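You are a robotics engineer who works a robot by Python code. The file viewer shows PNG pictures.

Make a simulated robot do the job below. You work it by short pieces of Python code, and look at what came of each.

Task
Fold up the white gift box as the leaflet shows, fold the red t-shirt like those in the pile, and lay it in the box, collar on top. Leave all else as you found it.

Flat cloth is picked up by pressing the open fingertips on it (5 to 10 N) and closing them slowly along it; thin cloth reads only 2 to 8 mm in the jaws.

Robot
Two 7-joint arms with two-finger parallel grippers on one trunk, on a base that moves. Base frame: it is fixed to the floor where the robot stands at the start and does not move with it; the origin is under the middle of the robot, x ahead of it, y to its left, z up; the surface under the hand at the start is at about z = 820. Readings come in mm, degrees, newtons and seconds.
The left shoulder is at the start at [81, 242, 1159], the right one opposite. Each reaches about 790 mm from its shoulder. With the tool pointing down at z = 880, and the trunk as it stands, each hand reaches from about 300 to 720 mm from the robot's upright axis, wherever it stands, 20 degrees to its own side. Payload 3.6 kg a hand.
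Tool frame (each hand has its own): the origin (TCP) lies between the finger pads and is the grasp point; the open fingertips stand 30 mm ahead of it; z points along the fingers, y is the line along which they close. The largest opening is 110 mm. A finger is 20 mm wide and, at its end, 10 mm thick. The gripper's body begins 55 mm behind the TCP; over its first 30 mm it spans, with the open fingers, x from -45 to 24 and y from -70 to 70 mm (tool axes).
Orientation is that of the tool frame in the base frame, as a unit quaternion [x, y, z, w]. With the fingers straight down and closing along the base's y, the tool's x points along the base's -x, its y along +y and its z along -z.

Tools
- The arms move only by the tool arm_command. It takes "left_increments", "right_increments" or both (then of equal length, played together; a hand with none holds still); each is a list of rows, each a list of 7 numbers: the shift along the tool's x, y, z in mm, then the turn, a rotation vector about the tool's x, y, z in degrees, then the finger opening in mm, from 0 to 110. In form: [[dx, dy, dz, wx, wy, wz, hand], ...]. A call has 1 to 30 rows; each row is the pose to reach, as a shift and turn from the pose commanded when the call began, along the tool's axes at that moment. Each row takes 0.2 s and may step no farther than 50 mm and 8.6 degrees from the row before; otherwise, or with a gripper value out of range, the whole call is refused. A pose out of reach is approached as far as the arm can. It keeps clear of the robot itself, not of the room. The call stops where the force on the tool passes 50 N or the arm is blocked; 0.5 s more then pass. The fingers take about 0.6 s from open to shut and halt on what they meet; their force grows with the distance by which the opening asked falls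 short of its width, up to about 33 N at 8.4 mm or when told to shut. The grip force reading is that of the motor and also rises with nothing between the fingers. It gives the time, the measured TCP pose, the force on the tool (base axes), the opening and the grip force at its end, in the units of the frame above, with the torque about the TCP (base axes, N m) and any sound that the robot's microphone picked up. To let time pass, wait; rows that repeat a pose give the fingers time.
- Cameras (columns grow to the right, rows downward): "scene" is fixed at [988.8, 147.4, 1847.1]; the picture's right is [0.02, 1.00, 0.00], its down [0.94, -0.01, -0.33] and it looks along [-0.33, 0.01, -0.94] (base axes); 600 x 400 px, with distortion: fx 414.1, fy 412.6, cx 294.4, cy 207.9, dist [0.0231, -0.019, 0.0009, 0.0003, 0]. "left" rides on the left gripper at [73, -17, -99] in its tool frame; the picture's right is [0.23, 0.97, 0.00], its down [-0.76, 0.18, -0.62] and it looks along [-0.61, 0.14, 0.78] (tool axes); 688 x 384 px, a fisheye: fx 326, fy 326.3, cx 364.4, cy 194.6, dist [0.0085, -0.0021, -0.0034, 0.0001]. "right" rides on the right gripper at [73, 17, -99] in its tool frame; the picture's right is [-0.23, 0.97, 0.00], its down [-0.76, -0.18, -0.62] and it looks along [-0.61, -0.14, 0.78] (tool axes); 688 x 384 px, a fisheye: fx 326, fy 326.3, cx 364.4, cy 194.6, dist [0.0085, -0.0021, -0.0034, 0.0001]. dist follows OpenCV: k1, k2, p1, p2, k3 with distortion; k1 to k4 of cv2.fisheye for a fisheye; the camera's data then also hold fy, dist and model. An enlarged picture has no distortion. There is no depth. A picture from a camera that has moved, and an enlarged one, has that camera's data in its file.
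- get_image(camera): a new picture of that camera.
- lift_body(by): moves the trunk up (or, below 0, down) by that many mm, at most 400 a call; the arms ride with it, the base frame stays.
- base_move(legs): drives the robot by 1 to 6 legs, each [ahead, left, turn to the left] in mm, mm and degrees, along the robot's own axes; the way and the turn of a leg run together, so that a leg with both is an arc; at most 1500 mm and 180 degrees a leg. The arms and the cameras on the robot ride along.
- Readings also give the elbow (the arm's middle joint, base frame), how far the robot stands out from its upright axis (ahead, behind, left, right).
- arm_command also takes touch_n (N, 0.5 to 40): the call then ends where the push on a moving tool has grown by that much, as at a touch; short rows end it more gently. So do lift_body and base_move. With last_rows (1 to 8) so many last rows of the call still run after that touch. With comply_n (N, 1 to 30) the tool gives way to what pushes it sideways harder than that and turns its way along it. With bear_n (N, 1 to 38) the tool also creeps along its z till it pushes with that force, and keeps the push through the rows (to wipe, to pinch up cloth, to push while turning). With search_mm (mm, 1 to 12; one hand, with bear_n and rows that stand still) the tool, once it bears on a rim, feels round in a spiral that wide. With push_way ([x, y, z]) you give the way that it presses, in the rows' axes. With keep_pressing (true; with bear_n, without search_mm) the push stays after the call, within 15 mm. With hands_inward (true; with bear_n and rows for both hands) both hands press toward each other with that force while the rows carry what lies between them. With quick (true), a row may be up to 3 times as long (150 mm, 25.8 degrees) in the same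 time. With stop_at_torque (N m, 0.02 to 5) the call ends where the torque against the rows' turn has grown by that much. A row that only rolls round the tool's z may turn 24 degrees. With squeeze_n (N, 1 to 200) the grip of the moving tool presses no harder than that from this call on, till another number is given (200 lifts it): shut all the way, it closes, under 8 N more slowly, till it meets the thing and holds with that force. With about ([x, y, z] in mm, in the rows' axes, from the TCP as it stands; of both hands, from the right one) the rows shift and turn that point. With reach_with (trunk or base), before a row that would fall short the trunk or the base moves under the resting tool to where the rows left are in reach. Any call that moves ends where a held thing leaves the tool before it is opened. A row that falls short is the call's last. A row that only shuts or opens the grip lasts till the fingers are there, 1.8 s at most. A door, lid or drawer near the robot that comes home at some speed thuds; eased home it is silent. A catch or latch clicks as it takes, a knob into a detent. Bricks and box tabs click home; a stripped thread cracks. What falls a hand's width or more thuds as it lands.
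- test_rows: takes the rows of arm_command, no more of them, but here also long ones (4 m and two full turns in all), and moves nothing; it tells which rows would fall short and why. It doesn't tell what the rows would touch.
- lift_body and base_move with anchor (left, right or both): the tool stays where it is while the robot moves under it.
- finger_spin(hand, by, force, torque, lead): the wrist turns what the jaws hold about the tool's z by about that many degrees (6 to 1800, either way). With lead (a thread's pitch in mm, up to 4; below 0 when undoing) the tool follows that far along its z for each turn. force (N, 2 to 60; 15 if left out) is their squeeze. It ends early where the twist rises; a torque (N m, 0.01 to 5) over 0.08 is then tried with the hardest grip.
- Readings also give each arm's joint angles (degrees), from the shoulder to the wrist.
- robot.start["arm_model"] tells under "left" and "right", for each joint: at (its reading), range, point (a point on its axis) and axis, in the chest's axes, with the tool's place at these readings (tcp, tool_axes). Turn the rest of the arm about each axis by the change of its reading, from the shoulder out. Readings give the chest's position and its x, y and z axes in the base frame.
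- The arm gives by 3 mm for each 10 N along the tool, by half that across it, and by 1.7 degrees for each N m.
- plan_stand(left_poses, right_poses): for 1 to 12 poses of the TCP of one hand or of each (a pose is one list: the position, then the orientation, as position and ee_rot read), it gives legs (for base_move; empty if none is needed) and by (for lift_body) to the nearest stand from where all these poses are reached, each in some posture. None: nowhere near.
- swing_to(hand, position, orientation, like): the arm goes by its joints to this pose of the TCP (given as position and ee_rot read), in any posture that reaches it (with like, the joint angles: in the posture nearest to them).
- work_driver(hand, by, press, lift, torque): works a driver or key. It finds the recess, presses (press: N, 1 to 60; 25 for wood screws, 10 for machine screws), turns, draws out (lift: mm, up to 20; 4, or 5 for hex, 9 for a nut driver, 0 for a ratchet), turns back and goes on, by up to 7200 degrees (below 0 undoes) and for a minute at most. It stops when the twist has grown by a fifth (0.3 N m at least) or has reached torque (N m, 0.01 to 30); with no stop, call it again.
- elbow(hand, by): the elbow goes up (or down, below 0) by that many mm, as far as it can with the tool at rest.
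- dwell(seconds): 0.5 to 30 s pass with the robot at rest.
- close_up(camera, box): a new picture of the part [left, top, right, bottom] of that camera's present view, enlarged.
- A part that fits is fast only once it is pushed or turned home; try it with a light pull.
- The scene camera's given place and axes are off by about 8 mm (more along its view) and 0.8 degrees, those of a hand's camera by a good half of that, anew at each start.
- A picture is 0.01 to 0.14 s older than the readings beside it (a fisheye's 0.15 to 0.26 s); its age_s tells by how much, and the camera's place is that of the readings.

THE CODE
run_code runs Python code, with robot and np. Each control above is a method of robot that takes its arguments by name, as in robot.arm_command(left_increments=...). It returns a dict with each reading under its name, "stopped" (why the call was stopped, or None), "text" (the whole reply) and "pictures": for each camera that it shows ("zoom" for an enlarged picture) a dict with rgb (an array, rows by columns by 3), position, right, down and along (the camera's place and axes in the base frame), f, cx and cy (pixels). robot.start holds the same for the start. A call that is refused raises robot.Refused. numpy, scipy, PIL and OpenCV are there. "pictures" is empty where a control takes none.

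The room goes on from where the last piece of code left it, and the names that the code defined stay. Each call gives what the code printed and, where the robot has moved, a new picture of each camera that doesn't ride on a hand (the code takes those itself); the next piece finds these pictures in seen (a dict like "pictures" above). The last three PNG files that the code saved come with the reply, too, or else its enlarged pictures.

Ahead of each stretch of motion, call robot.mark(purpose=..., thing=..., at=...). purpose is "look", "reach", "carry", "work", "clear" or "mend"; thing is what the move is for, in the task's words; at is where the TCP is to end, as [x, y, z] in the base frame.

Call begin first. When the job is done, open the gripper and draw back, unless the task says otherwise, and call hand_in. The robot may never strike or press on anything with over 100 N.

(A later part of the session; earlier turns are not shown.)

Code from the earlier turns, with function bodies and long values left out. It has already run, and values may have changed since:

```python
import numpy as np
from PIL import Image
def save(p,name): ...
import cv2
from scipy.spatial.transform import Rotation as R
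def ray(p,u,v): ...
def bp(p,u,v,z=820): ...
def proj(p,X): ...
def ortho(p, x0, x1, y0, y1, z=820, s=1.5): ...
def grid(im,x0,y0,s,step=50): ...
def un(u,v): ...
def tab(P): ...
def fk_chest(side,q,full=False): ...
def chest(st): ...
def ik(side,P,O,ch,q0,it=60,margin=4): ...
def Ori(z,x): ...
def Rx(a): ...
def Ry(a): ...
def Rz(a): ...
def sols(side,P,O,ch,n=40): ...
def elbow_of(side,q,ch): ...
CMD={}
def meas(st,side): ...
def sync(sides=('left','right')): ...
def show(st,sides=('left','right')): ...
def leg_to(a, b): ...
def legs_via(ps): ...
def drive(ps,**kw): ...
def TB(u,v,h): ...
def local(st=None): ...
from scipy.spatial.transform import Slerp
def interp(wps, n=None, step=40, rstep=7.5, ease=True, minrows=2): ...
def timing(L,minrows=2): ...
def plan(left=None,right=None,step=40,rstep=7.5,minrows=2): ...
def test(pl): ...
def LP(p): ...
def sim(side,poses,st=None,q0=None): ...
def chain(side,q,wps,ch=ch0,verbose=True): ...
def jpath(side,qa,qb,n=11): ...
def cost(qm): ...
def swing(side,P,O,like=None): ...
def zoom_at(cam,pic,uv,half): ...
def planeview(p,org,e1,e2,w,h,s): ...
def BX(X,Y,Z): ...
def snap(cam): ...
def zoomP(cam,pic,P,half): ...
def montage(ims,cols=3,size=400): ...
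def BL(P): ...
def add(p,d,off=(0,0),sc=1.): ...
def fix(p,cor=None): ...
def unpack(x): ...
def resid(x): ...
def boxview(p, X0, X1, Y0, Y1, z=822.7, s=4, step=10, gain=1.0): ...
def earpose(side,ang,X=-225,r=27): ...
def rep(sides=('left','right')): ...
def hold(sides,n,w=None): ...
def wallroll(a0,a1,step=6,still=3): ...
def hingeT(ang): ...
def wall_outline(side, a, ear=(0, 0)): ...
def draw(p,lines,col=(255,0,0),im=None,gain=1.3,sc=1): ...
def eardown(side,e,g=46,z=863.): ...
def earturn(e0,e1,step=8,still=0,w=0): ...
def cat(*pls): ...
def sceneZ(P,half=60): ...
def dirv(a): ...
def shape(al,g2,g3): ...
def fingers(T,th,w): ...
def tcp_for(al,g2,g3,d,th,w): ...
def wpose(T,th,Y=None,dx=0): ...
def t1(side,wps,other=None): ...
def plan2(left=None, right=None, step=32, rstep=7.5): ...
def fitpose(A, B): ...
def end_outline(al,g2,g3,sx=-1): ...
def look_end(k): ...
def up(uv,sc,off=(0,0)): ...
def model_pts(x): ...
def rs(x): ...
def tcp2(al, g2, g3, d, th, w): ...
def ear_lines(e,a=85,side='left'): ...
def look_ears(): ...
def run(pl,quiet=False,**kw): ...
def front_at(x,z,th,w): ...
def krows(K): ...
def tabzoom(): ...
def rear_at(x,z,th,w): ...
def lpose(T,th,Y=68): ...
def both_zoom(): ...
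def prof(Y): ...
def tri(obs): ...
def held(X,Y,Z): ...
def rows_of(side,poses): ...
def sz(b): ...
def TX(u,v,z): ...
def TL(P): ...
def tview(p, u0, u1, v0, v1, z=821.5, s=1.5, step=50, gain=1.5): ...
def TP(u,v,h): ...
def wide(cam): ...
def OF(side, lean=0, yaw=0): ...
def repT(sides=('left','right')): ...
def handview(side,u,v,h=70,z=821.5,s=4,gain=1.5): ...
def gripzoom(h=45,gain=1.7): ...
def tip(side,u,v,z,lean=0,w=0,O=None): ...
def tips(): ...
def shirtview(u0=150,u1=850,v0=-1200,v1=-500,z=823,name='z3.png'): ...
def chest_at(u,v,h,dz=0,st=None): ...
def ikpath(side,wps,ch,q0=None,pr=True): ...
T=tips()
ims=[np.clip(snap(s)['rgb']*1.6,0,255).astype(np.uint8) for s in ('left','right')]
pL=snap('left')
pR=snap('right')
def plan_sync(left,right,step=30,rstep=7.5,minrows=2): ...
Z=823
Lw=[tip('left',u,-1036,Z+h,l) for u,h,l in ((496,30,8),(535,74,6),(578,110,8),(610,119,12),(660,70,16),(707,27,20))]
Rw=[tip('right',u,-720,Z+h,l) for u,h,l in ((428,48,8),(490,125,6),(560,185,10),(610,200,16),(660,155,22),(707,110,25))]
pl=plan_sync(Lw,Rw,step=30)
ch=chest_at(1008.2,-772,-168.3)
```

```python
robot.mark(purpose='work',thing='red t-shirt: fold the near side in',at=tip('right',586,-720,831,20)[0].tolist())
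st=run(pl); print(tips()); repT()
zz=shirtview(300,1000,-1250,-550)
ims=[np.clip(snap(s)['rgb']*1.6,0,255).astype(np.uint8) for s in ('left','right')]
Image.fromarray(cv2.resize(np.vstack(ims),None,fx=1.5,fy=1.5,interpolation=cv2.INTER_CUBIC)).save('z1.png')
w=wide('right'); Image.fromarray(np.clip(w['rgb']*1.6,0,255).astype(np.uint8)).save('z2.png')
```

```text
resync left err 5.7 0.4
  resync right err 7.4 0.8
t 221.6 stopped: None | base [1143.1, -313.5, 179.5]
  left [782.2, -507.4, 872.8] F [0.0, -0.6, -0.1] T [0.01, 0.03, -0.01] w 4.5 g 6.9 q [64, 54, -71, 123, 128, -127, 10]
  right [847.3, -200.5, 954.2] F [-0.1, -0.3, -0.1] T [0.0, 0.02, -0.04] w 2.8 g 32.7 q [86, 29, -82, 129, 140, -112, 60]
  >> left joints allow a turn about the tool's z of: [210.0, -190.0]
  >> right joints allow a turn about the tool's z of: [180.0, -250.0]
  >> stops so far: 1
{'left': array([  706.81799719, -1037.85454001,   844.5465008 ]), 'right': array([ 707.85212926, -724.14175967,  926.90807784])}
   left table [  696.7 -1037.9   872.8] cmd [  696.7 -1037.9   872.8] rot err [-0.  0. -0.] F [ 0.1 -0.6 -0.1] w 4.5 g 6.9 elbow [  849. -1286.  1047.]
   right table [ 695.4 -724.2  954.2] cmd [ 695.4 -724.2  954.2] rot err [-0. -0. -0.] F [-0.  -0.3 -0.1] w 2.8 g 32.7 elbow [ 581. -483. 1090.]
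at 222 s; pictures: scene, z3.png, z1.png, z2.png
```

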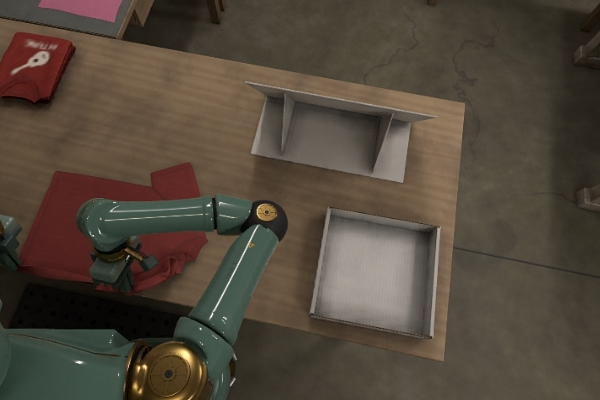

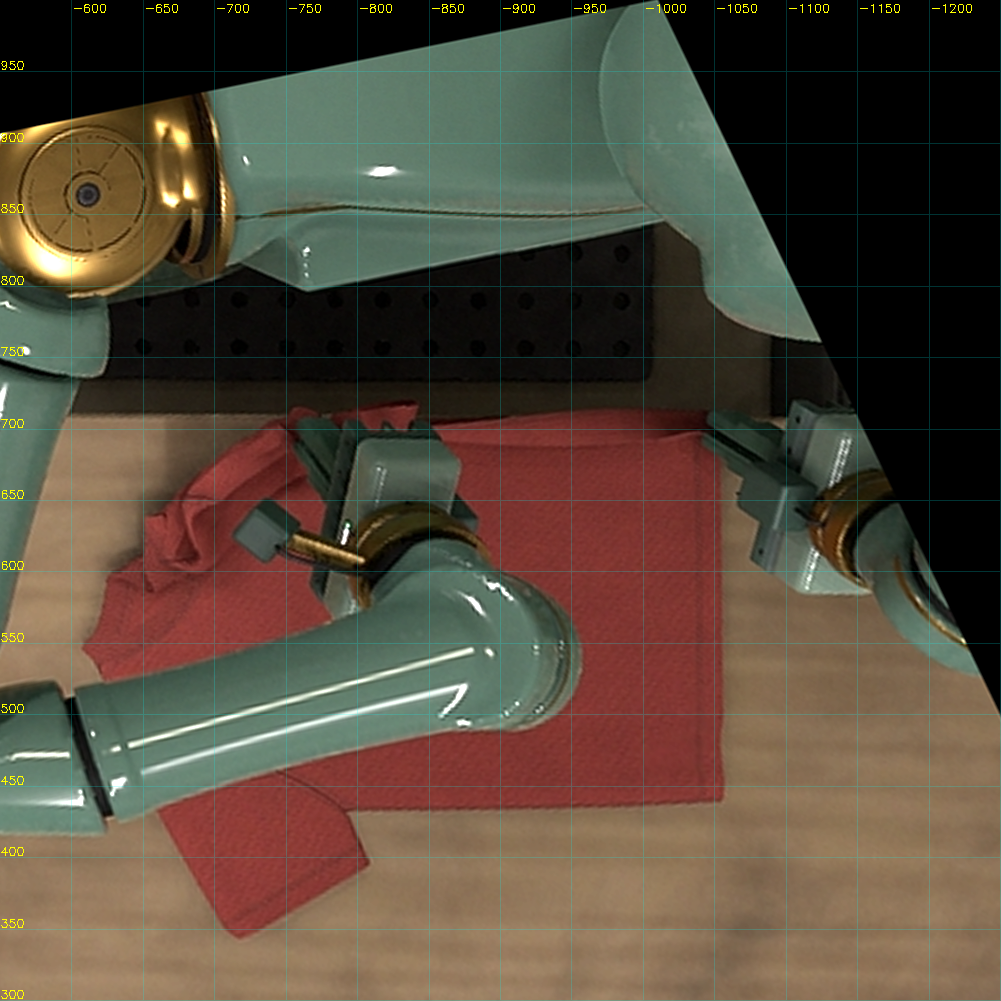

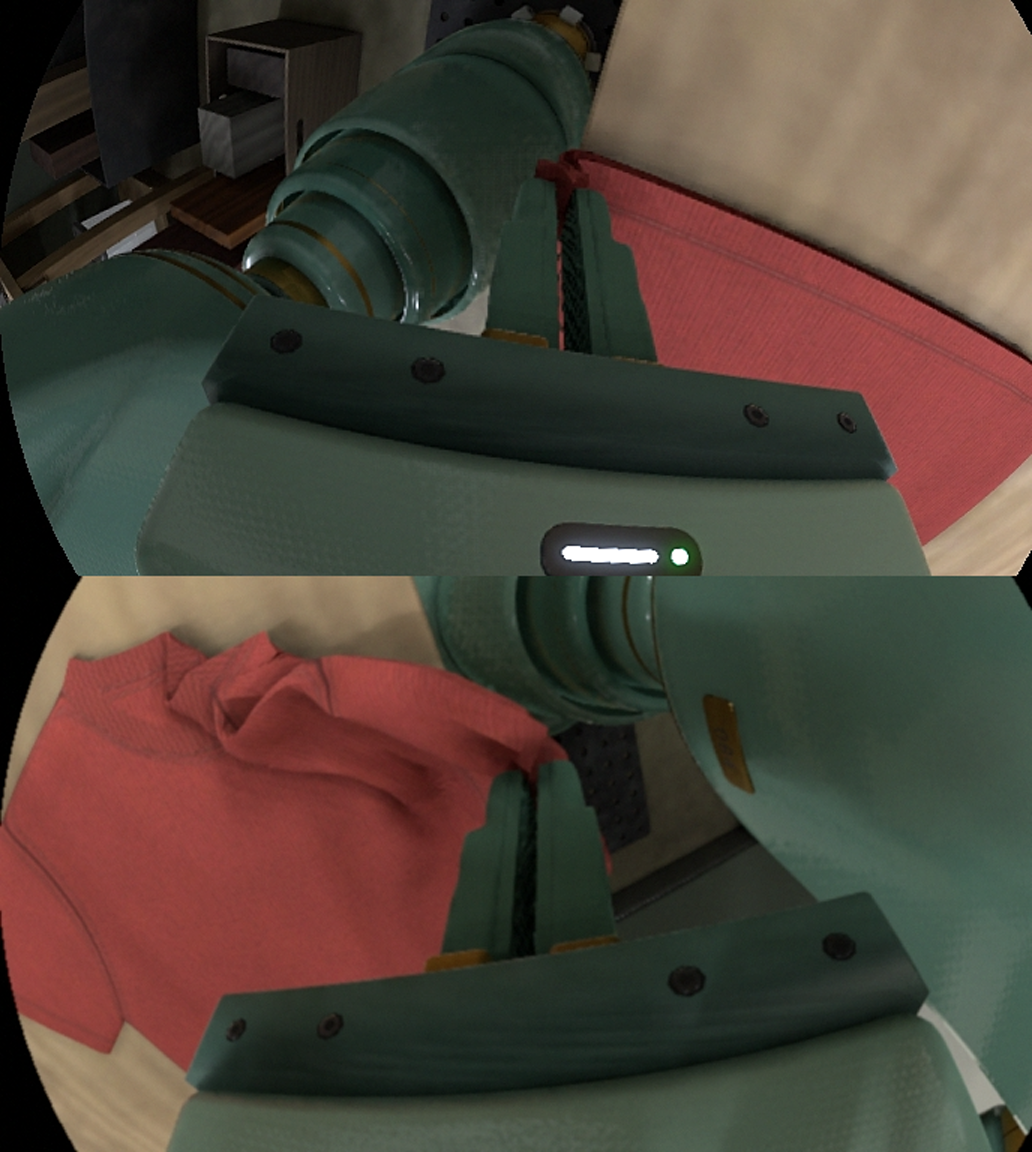

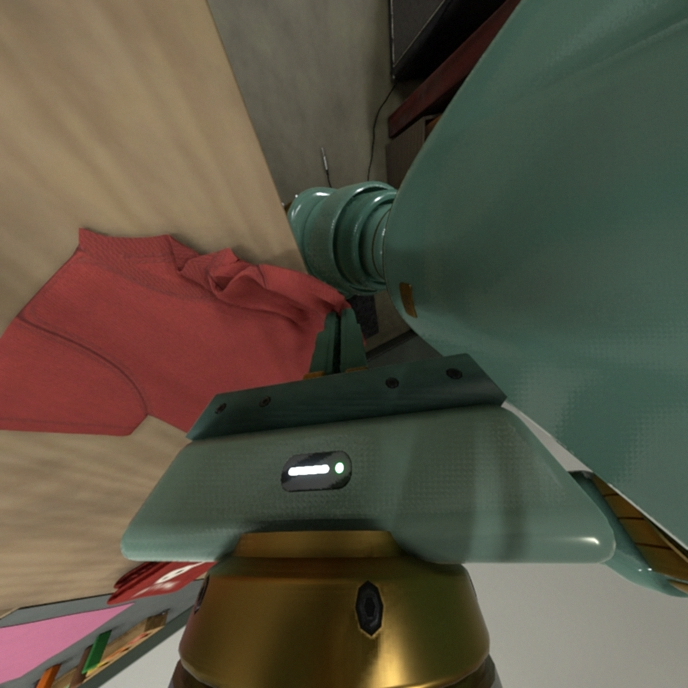

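```python
p=snap('right'); z=zoomP('right',p,TX(630,-660,830),85); Image.fromarray(cv2.resize(np.clip(z['rgb']*1.9,0,255).astype(np.uint8),None,fx=1.5,fy=1.5,interpolation=cv2.INTER_CUBIC)).save('z1.png')
z2=sceneZ(TX(640,-690,822),32); Image.fromarray(tview(z2,520,740,-820,-590,z=826,s=5,step=10,gain=2.2)).save('z2.png')
```

```text
at 222 s; pictures: z1.png, z2.png
```

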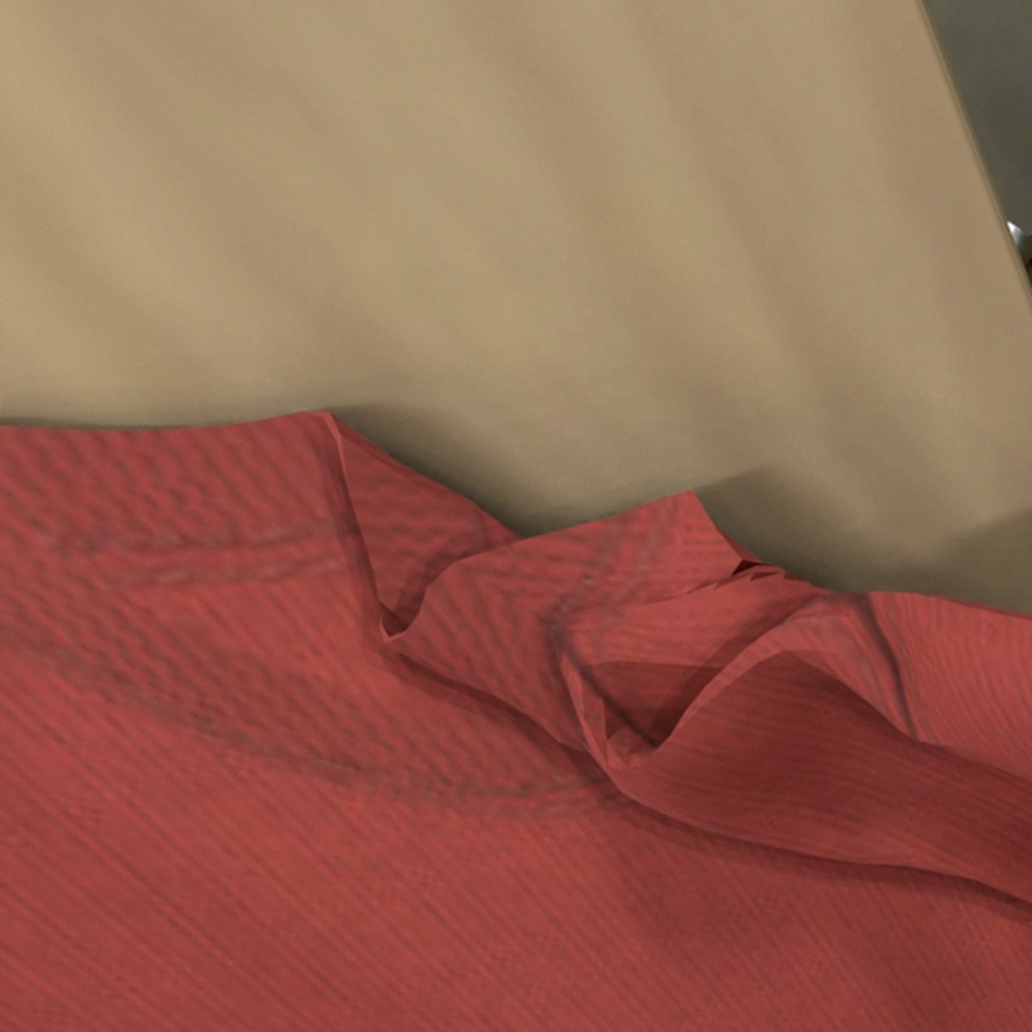

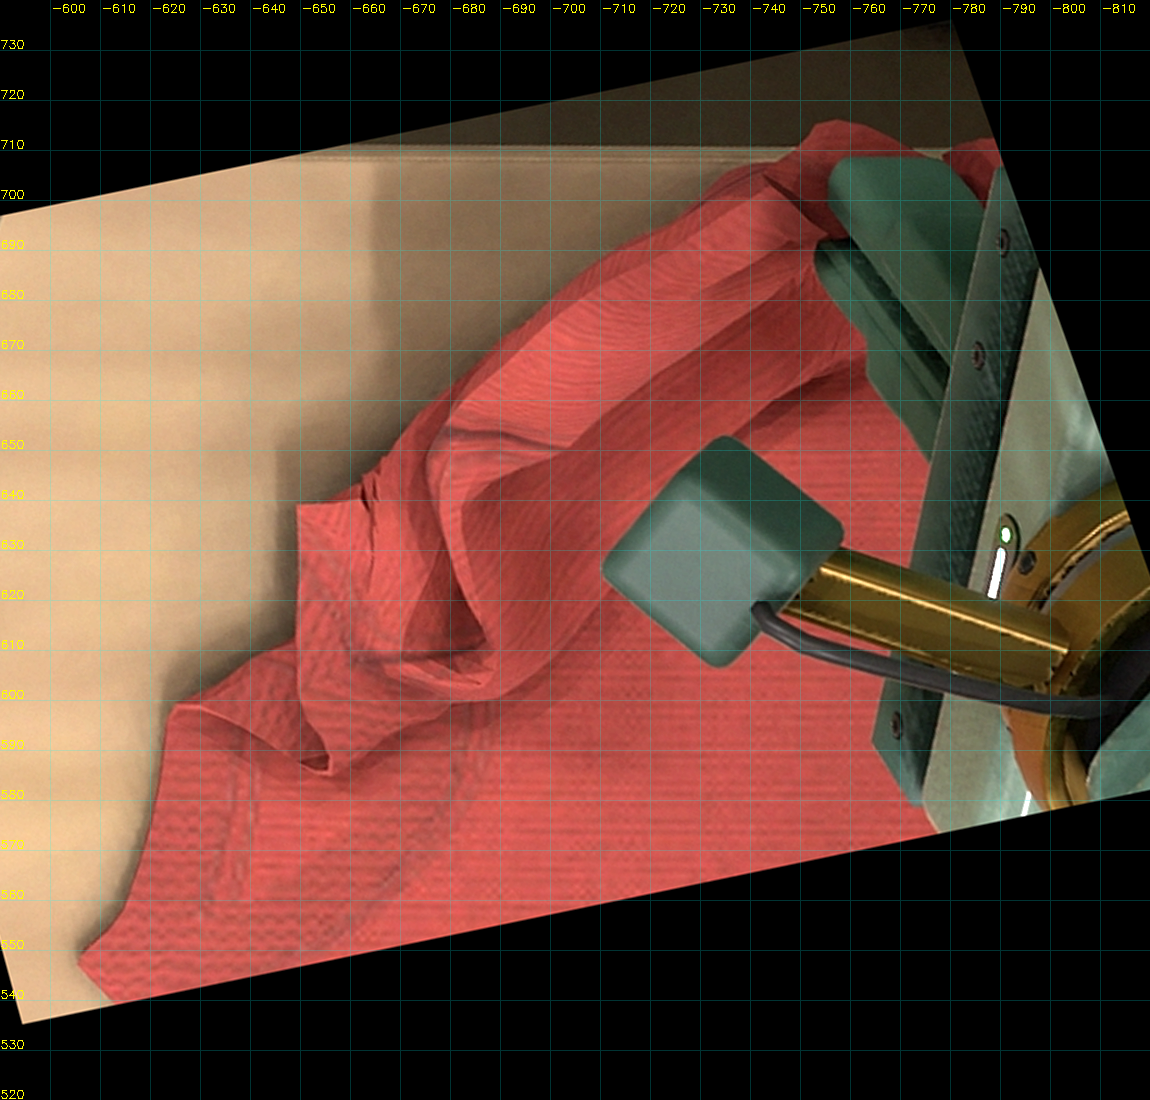

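```python
Lw=[tip('left',712,-1037,840,20),tip('left',720,-1037,834,20),tip('left',724,-1037,832,20)]
Rw=[tip('right',745,-735,888,32),tip('right',783,-748,852,40),tip('right',800,-750,840,42)]
pl=plan_sync(Lw,Rw,step=18); test(pl)
ch=chest_at(1008.2,-772,-168.3); _=ikpath('right',Rw+[tip('right',812,-720,840,42)],ch); print(TL(ch[0]))
print(t1('right',Rw+[tip('right',812,-720,840,42)]))
```

```text
9 rows: every row is in reach
right [ 745. -735.  888.] [77, 27, -84, 127, 134, -108, 56] 0.0 0.0
right [ 783. -748.  852.] [68, 25, -86, 123, 130, -105, 52] 0.0 0.0
right [ 800. -750.  840.] [65, 24, -87, 123, 128, -103, 51] 0.0 0.0
right [ 812. -720.  840.] [64, 29, -88, 129, 126, -102, 51] 0.0 0.0
[ 912.50872563 -745.83093413 1166.3       ]
every row is in reach
at 222 s; pictures: scene
```

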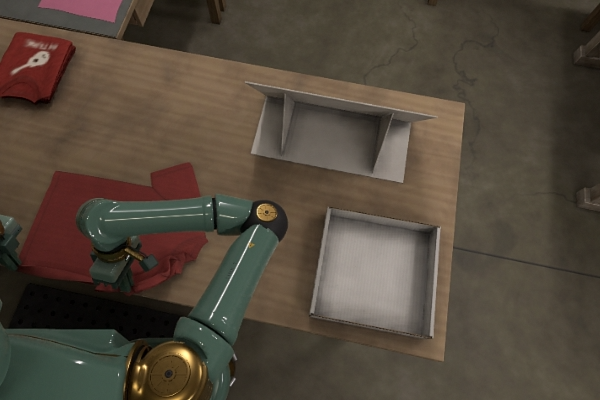

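```python
robot.mark(purpose='mend',thing='red t-shirt: pull the slumped shoulder straight',at=Rw[-1][0].tolist())
st=run(pl); print(tips()); repT()
def look3():
    zz=shirtview(300,1000,-1250,-550)
    ims=[np.clip(snap(s)['rgb']*1.6,0,255).astype(np.uint8) for s in ('left','right')]
    Image.fromarray(cv2.resize(np.vstack(ims),None,fx=1.5,fy=1.5,interpolation=cv2.INTER_CUBIC)).save('z1.png')
look3()
w=wide('right'); Image.fromarray(np.clip(w['rgb']*1.6,0,255).astype(np.uint8)).save('z2.png')
```

```text
t 224.6 stopped: None | base [1143.1, -313.5, 179.5]
  left [798.8, -510.2, 861.2] F [-0.1, 0.0, -0.6] T [0.03, 0.01, -0.01] w 4.5 g 6.0 q [60, 54, -70, 126, 125, -126, 11]
  right [923.5, -243.3, 863.0] F [-0.2, -0.1, -0.2] T [0.0, 0.06, 0.01] w 2.8 g 32.6 q [62, 24, -85, 122, 128, -106, 52]
  >> left joints allow a turn about the tool's z of: [210.0, -190.0]
  >> right joints allow a turn about the tool's z of: [50.0, -250.0]
  >> stops so far: 1
{'left': array([  723.72783112, -1037.24938162,   832.98010712]), 'right': array([ 798.9821581 , -750.02616415,  840.68732488])}
   left table [  713.5 -1037.1   861.2] cmd [  713.7 -1037.    860.2] rot err [-0.1  0.2 -0.2] F [-0.1 -0.  -0.6] w 4.5 g 6.0 elbow [  866. -1288.  1035.]
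   right table [ 778.9 -749.9  863. ] cmd [ 779.9 -750.   862.3] rot err [-0.2  0.1 -0.1] F [-0.2 -0.1 -0.2] w 2.8 g 32.6 elbow [ 627. -498.  979.]
at 225 s; pictures: scene, z3.png, z1.png, z2.png
```

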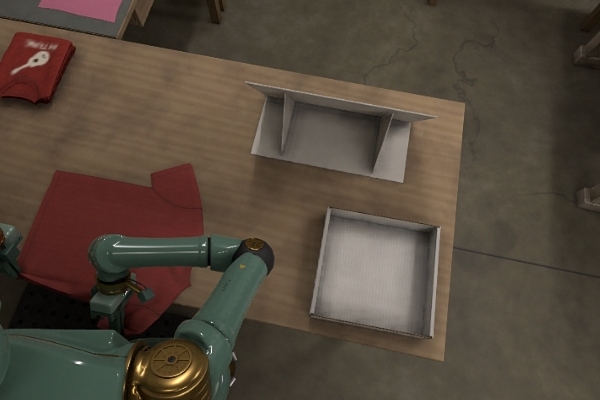

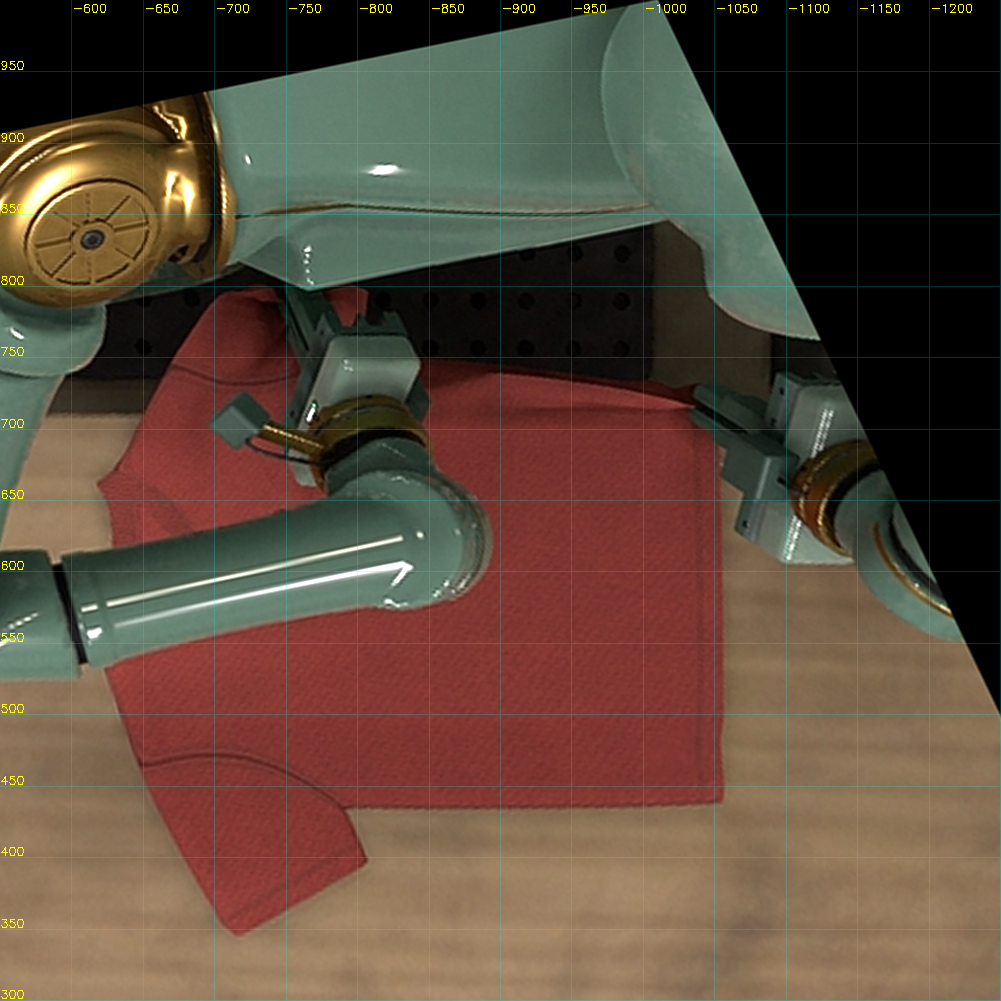

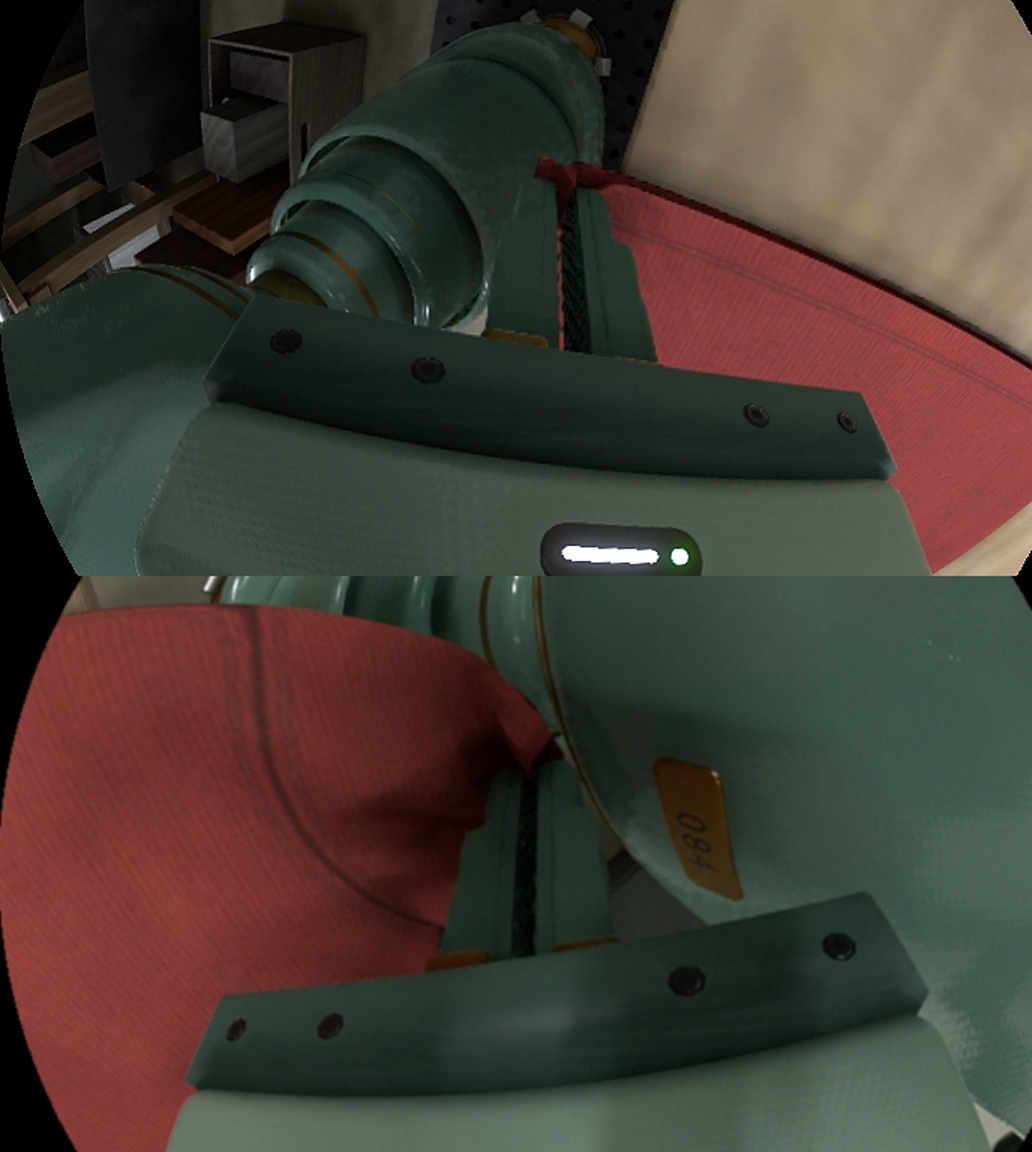

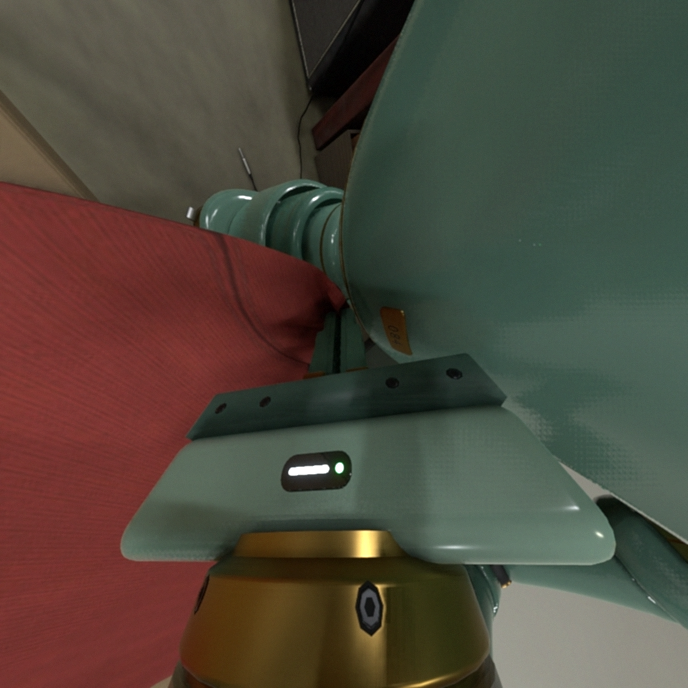

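```python
Lw=[tip('left',u,-1037,z,l) for u,z,l in ((720,842,20),(711,848,20),(699,850,20),(686,846,20),(677,840,20),(671,834,20))]
Rw=[tip('right',u,v,z,l) for u,v,z,l in ((790,-736,879,36),(750,-724,917,28),(700,-721,927,22),(648,-721,908,20),(608,-721,872,20),(589,-721,836,20))]
pl=plan_sync(Lw,Rw,step=22); test(pl)
robot.mark(purpose='work',thing='red t-shirt: fold the near side in',at=Rw[-1][0].tolist())
st=run(pl); print(tips()); repT(); look3()
w=wide('right'); Image.fromarray(np.clip(w['rgb']*1.6,0,255).astype(np.uint8)).save('z2.png')
```

```text
15 rows: right hand would fall short: row 3 (row 3: the arm would meet the robot's body; short by 21.0 mm and 3.0 degrees; another posture of the arm reaches the last pose; with reach_with the robot looks for a place from which the rows are in reach)
  resync left err 48.1 0.2
  resync right err 196.9 18.1
t 225.9 stopped: None | base [1143.1, -313.5, 179.5]
  left [793.1, -509.7, 871.6] F [0.0, -0.1, -0.2] T [-0.01, -0.02, -0.01] w 4.5 g 6.8 q [62, 54, -70, 125, 128, -127, 12]
  right [919.8, -231.4, 892.2] F [0.5, -0.1, 0.3] T [-0.01, 0.01, -0.01] w 2.8 g 33.0 q [68, 25, -84, 128, 130, -106, 57]
  >> right hand out of reach, approached as far as the arm can: row 3 (row 3: the arm would meet the robot's body; short by 21.0 mm and 3.0 degrees)
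  >> left joints allow a turn about the tool's z of: [210.0, -190.0]
  >> right joints allow a turn about the tool's z of: [0.0, 0.0]
  >> stops so far: 1
{'left': array([  718.05277098, -1037.95269043,   843.38064121]), 'right': array([ 791.28524932, -739.17658564,  868.5767246 ])}
   left table [  707.9 -1037.9   871.6] cmd [  707.9 -1037.9   871.6] rot err [ 0.  0. -0.] F [ 0.  -0.1 -0.2] w 4.5 g 6.8 elbow [  859. -1291.  1043.]
   right table [ 772.8 -739.   892.2] cmd [ 772.8 -739.   892.2] rot err [0. 0. 0.] F [0.5 0.  0.3] w 2.8 g 33.0 elbow [ 612. -494. 1009.]
at 230 s; pictures: scene, z3.png, z1.png, z2.png
```

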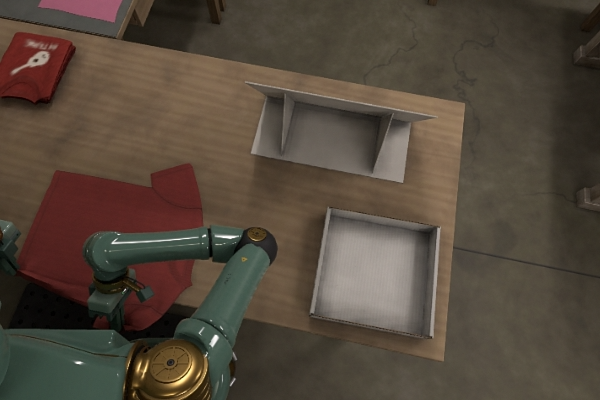

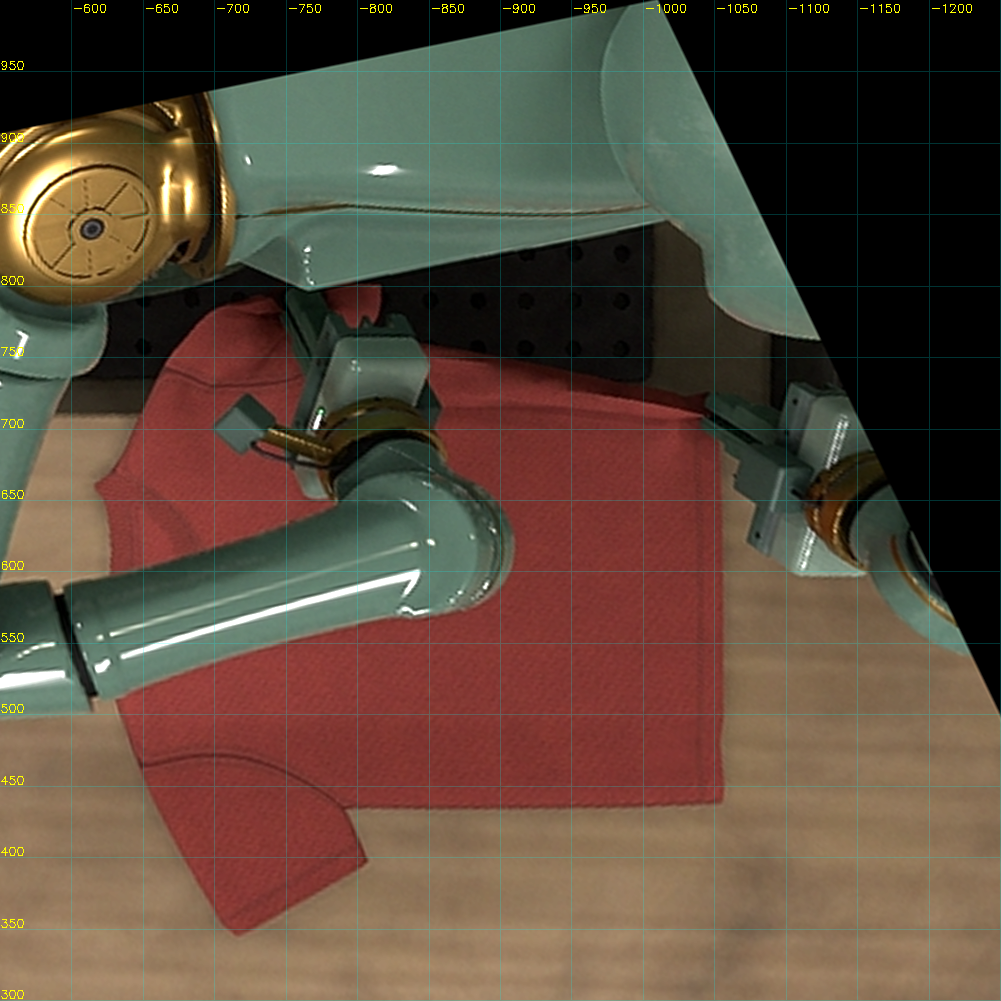

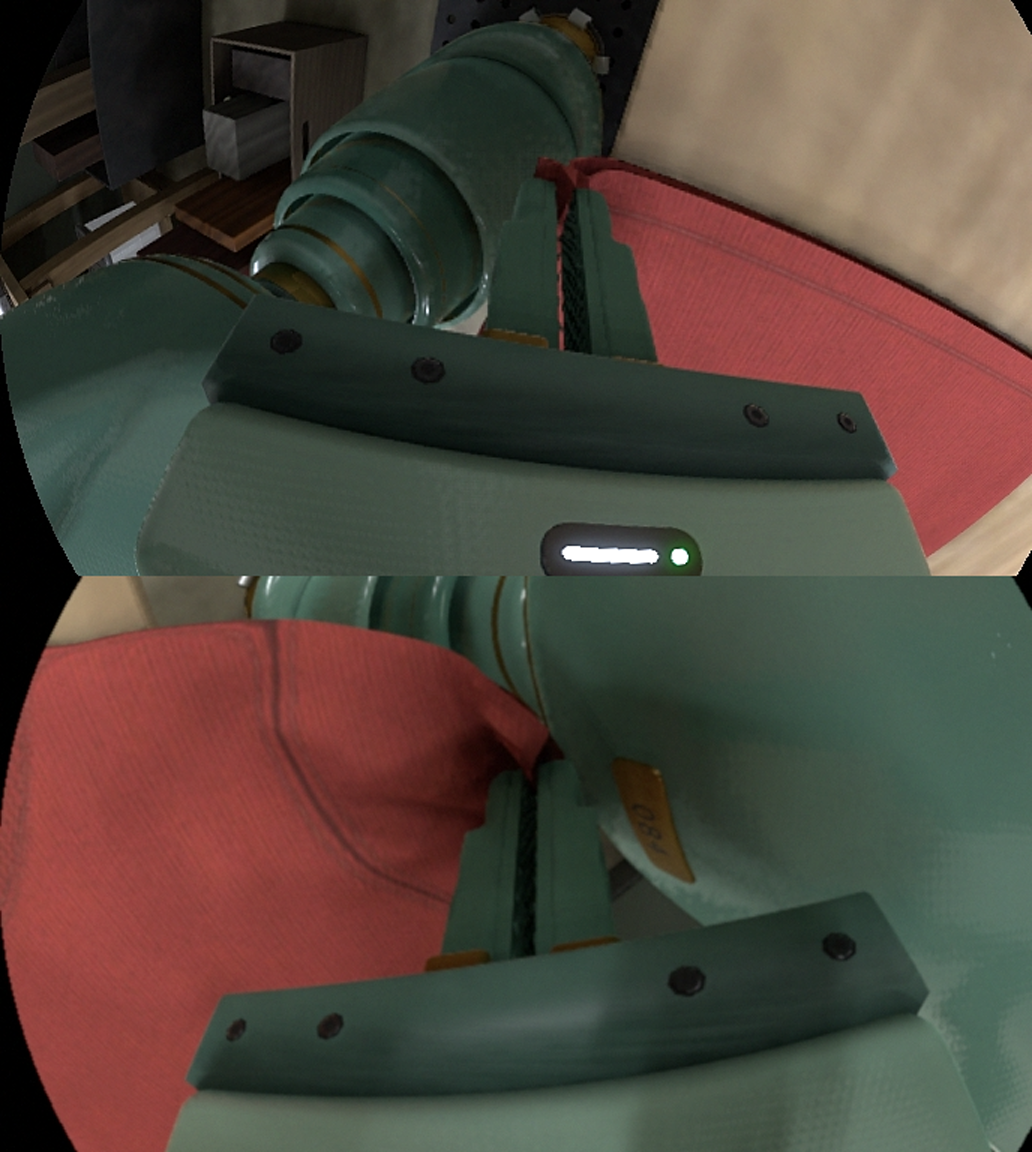

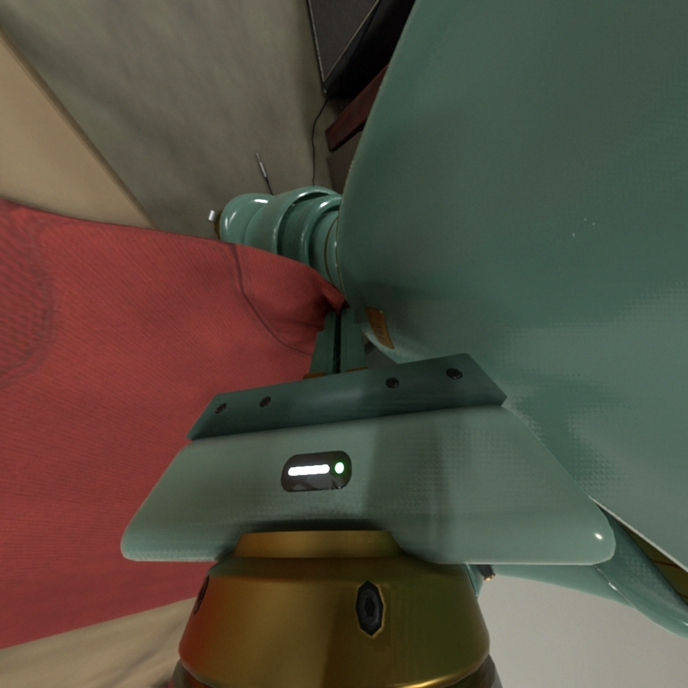

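```python
def ok(pl):
    r=test(pl); return 'every row is in reach' in r['text']
Lw=[tip('left',u,-1037.5,z,l) for u,z,l in ((711,847,20),(699,850,20),(686,846,20),(677,840,20),(671,834,20))]
Rw=[tip('right',u,v,z,l) for u,v,z,l in ((750,-727,900,36),(700,-722,922,29),(648,-721,906,23),(608,-721,872,20),(589,-721,836,20))]
pl=plan_sync(Lw,Rw,step=22)
if ok(pl):
    st=run(pl); print(tips()); repT(); look3()
    w=wide('right'); Image.fromarray(np.clip(w['rgb']*1.6,0,255).astype(np.uint8)).save('z2.png')
```

```text
13 rows: every row is in reach
t 234.5 stopped: None | base [1143.0, -313.5, 179.5]
  left [748.0, -498.2, 862.7] F [-0.5, 0.0, -0.2] T [0.02, -0.03, -0.01] w 4.5 g 6.8 q [65, 48, -70, 114, 129, -129, 8]
  right [734.2, -173.0, 864.6] F [0.7, -0.6, 0.6] T [0.03, -0.03, -0.02] w 2.8 g 33.3 q [75, 30, -79, 106, 128, -120, 38]
  >> left joints allow a turn about the tool's z of: [200.0, -200.0]
  >> right joints allow a turn about the tool's z of: [190.0, -230.0]
  >> stops so far: 1
{'left': array([  671.65349907, -1036.20452638,   834.52154529]), 'right': array([ 589.06146229, -721.04101216,  836.32482815])}
   left table [  661.4 -1036.2   862.7] cmd [  660.7 -1037.5   862.2] rot err [-0.1 -0.1 -0.1] F [-0.5 -0.1 -0.2] w 4.5 g 6.8 elbow [  832. -1271.  1034.]
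   right table [ 579.  -721.3  864.6] cmd [ 578.7 -721.   864.2] rot err [0.3 0.5 0.3] F [ 0.8 -0.4  0.6] w 2.8 g 33.3 elbow [ 597. -471. 1041.]
at 235 s; pictures: scene, z3.png, z1.png, z2.png
```

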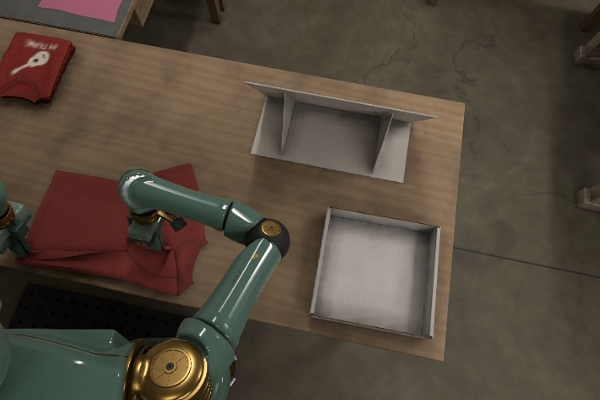

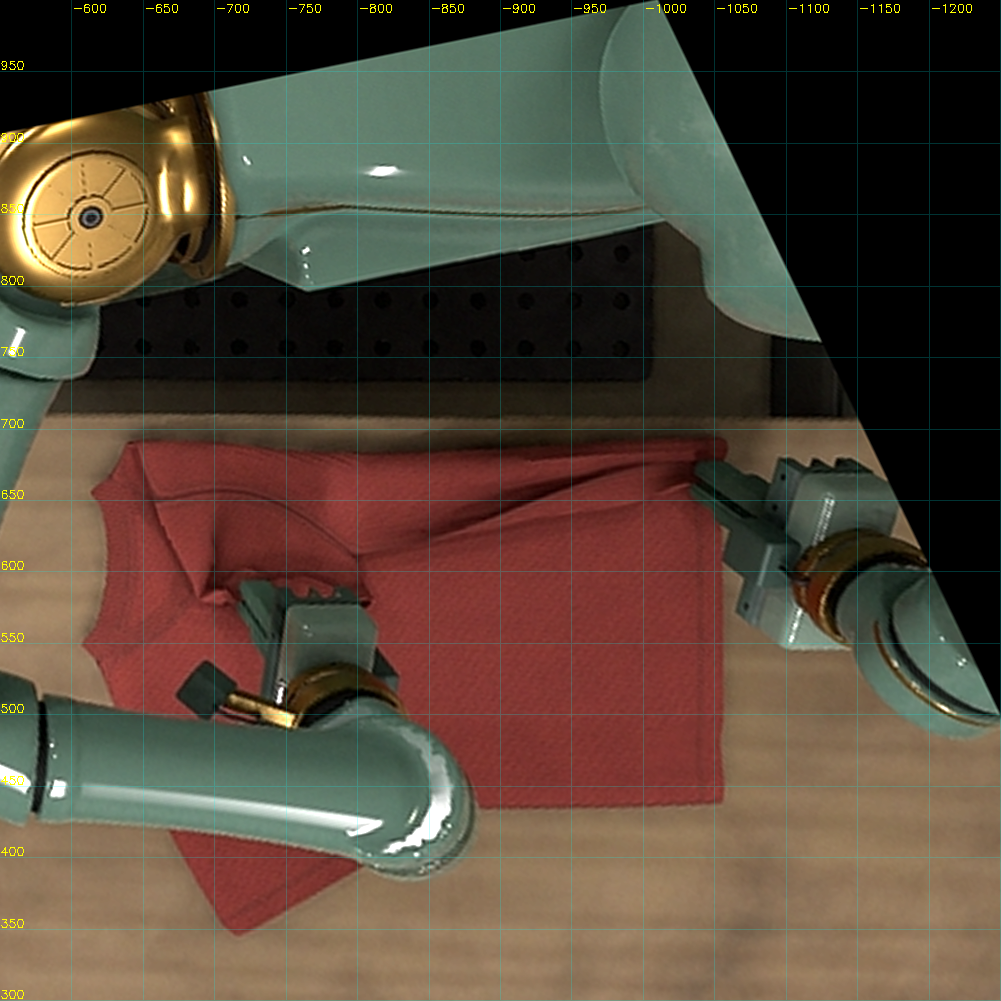

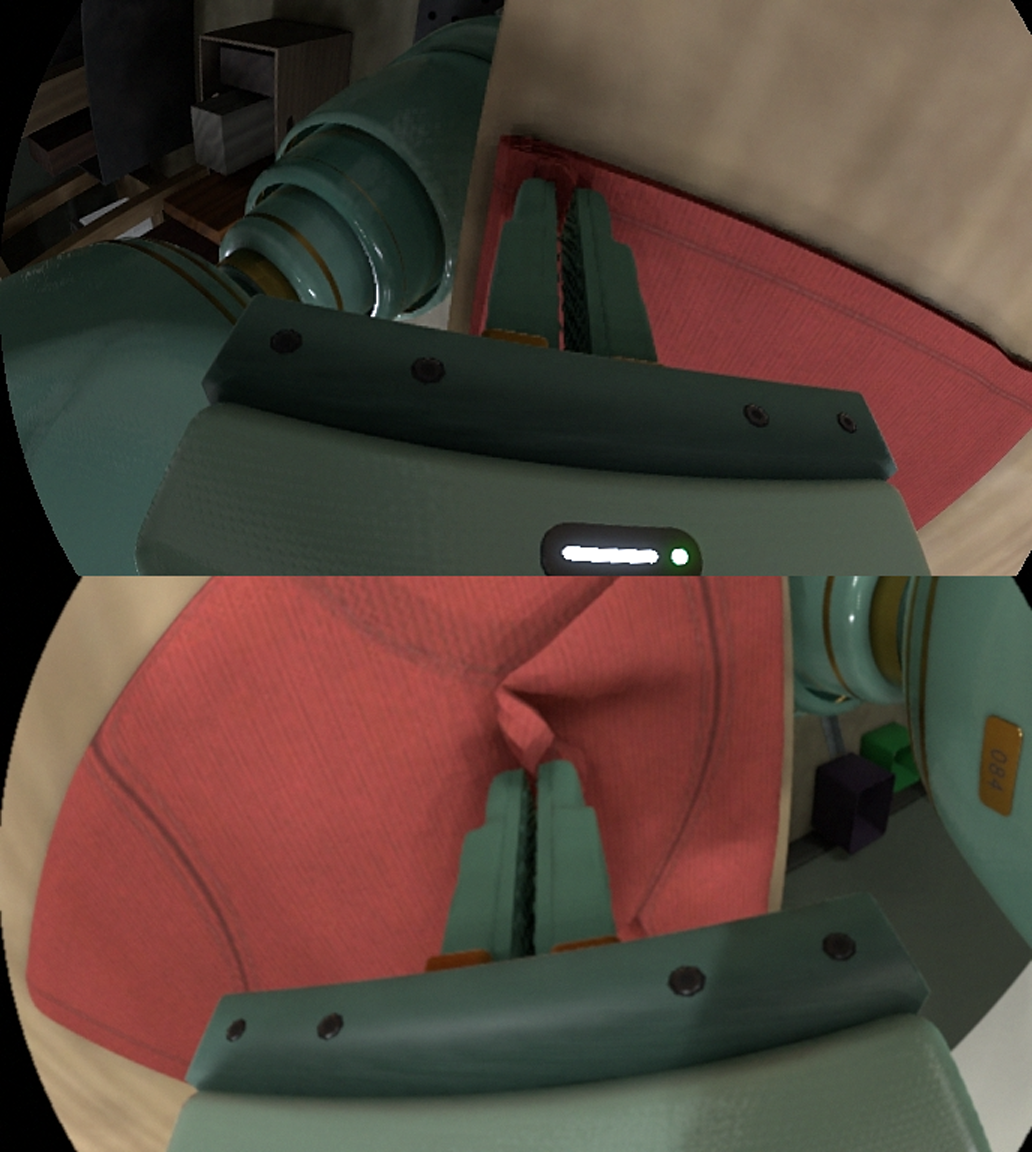

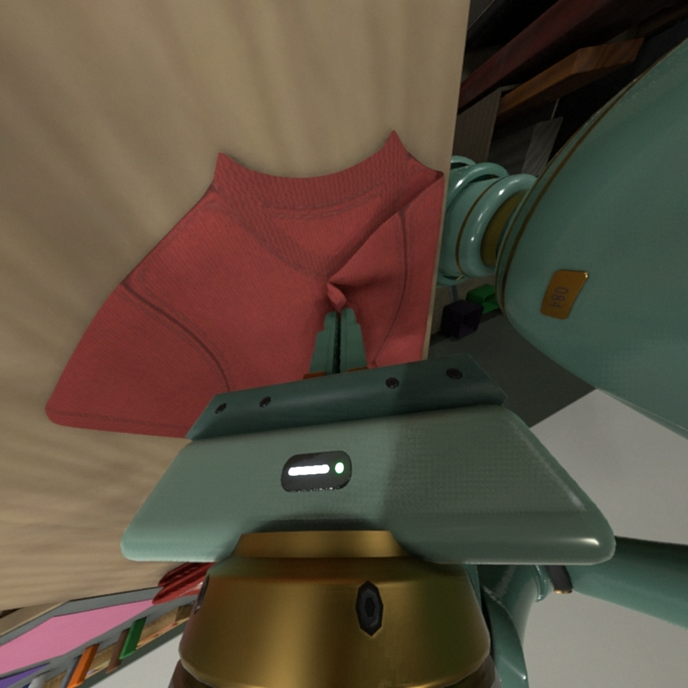

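```python
gripzoom(h=60,gain=2.0)
z2=sceneZ(TX(610,-740,822),30); a=tview(z2,520,710,-850,-640,z=826,s=4,step=10,gain=2.2)
z3=sceneZ(TX(650,-980,822),28); b=tview(z3,520,710,-1070,-880,z=826,s=4,step=10,gain=2.2)
Image.fromarray(np.hstack([a,b])).save('z2.png')
```

```text
at 235 s; pictures: z1.png, z2.png
```

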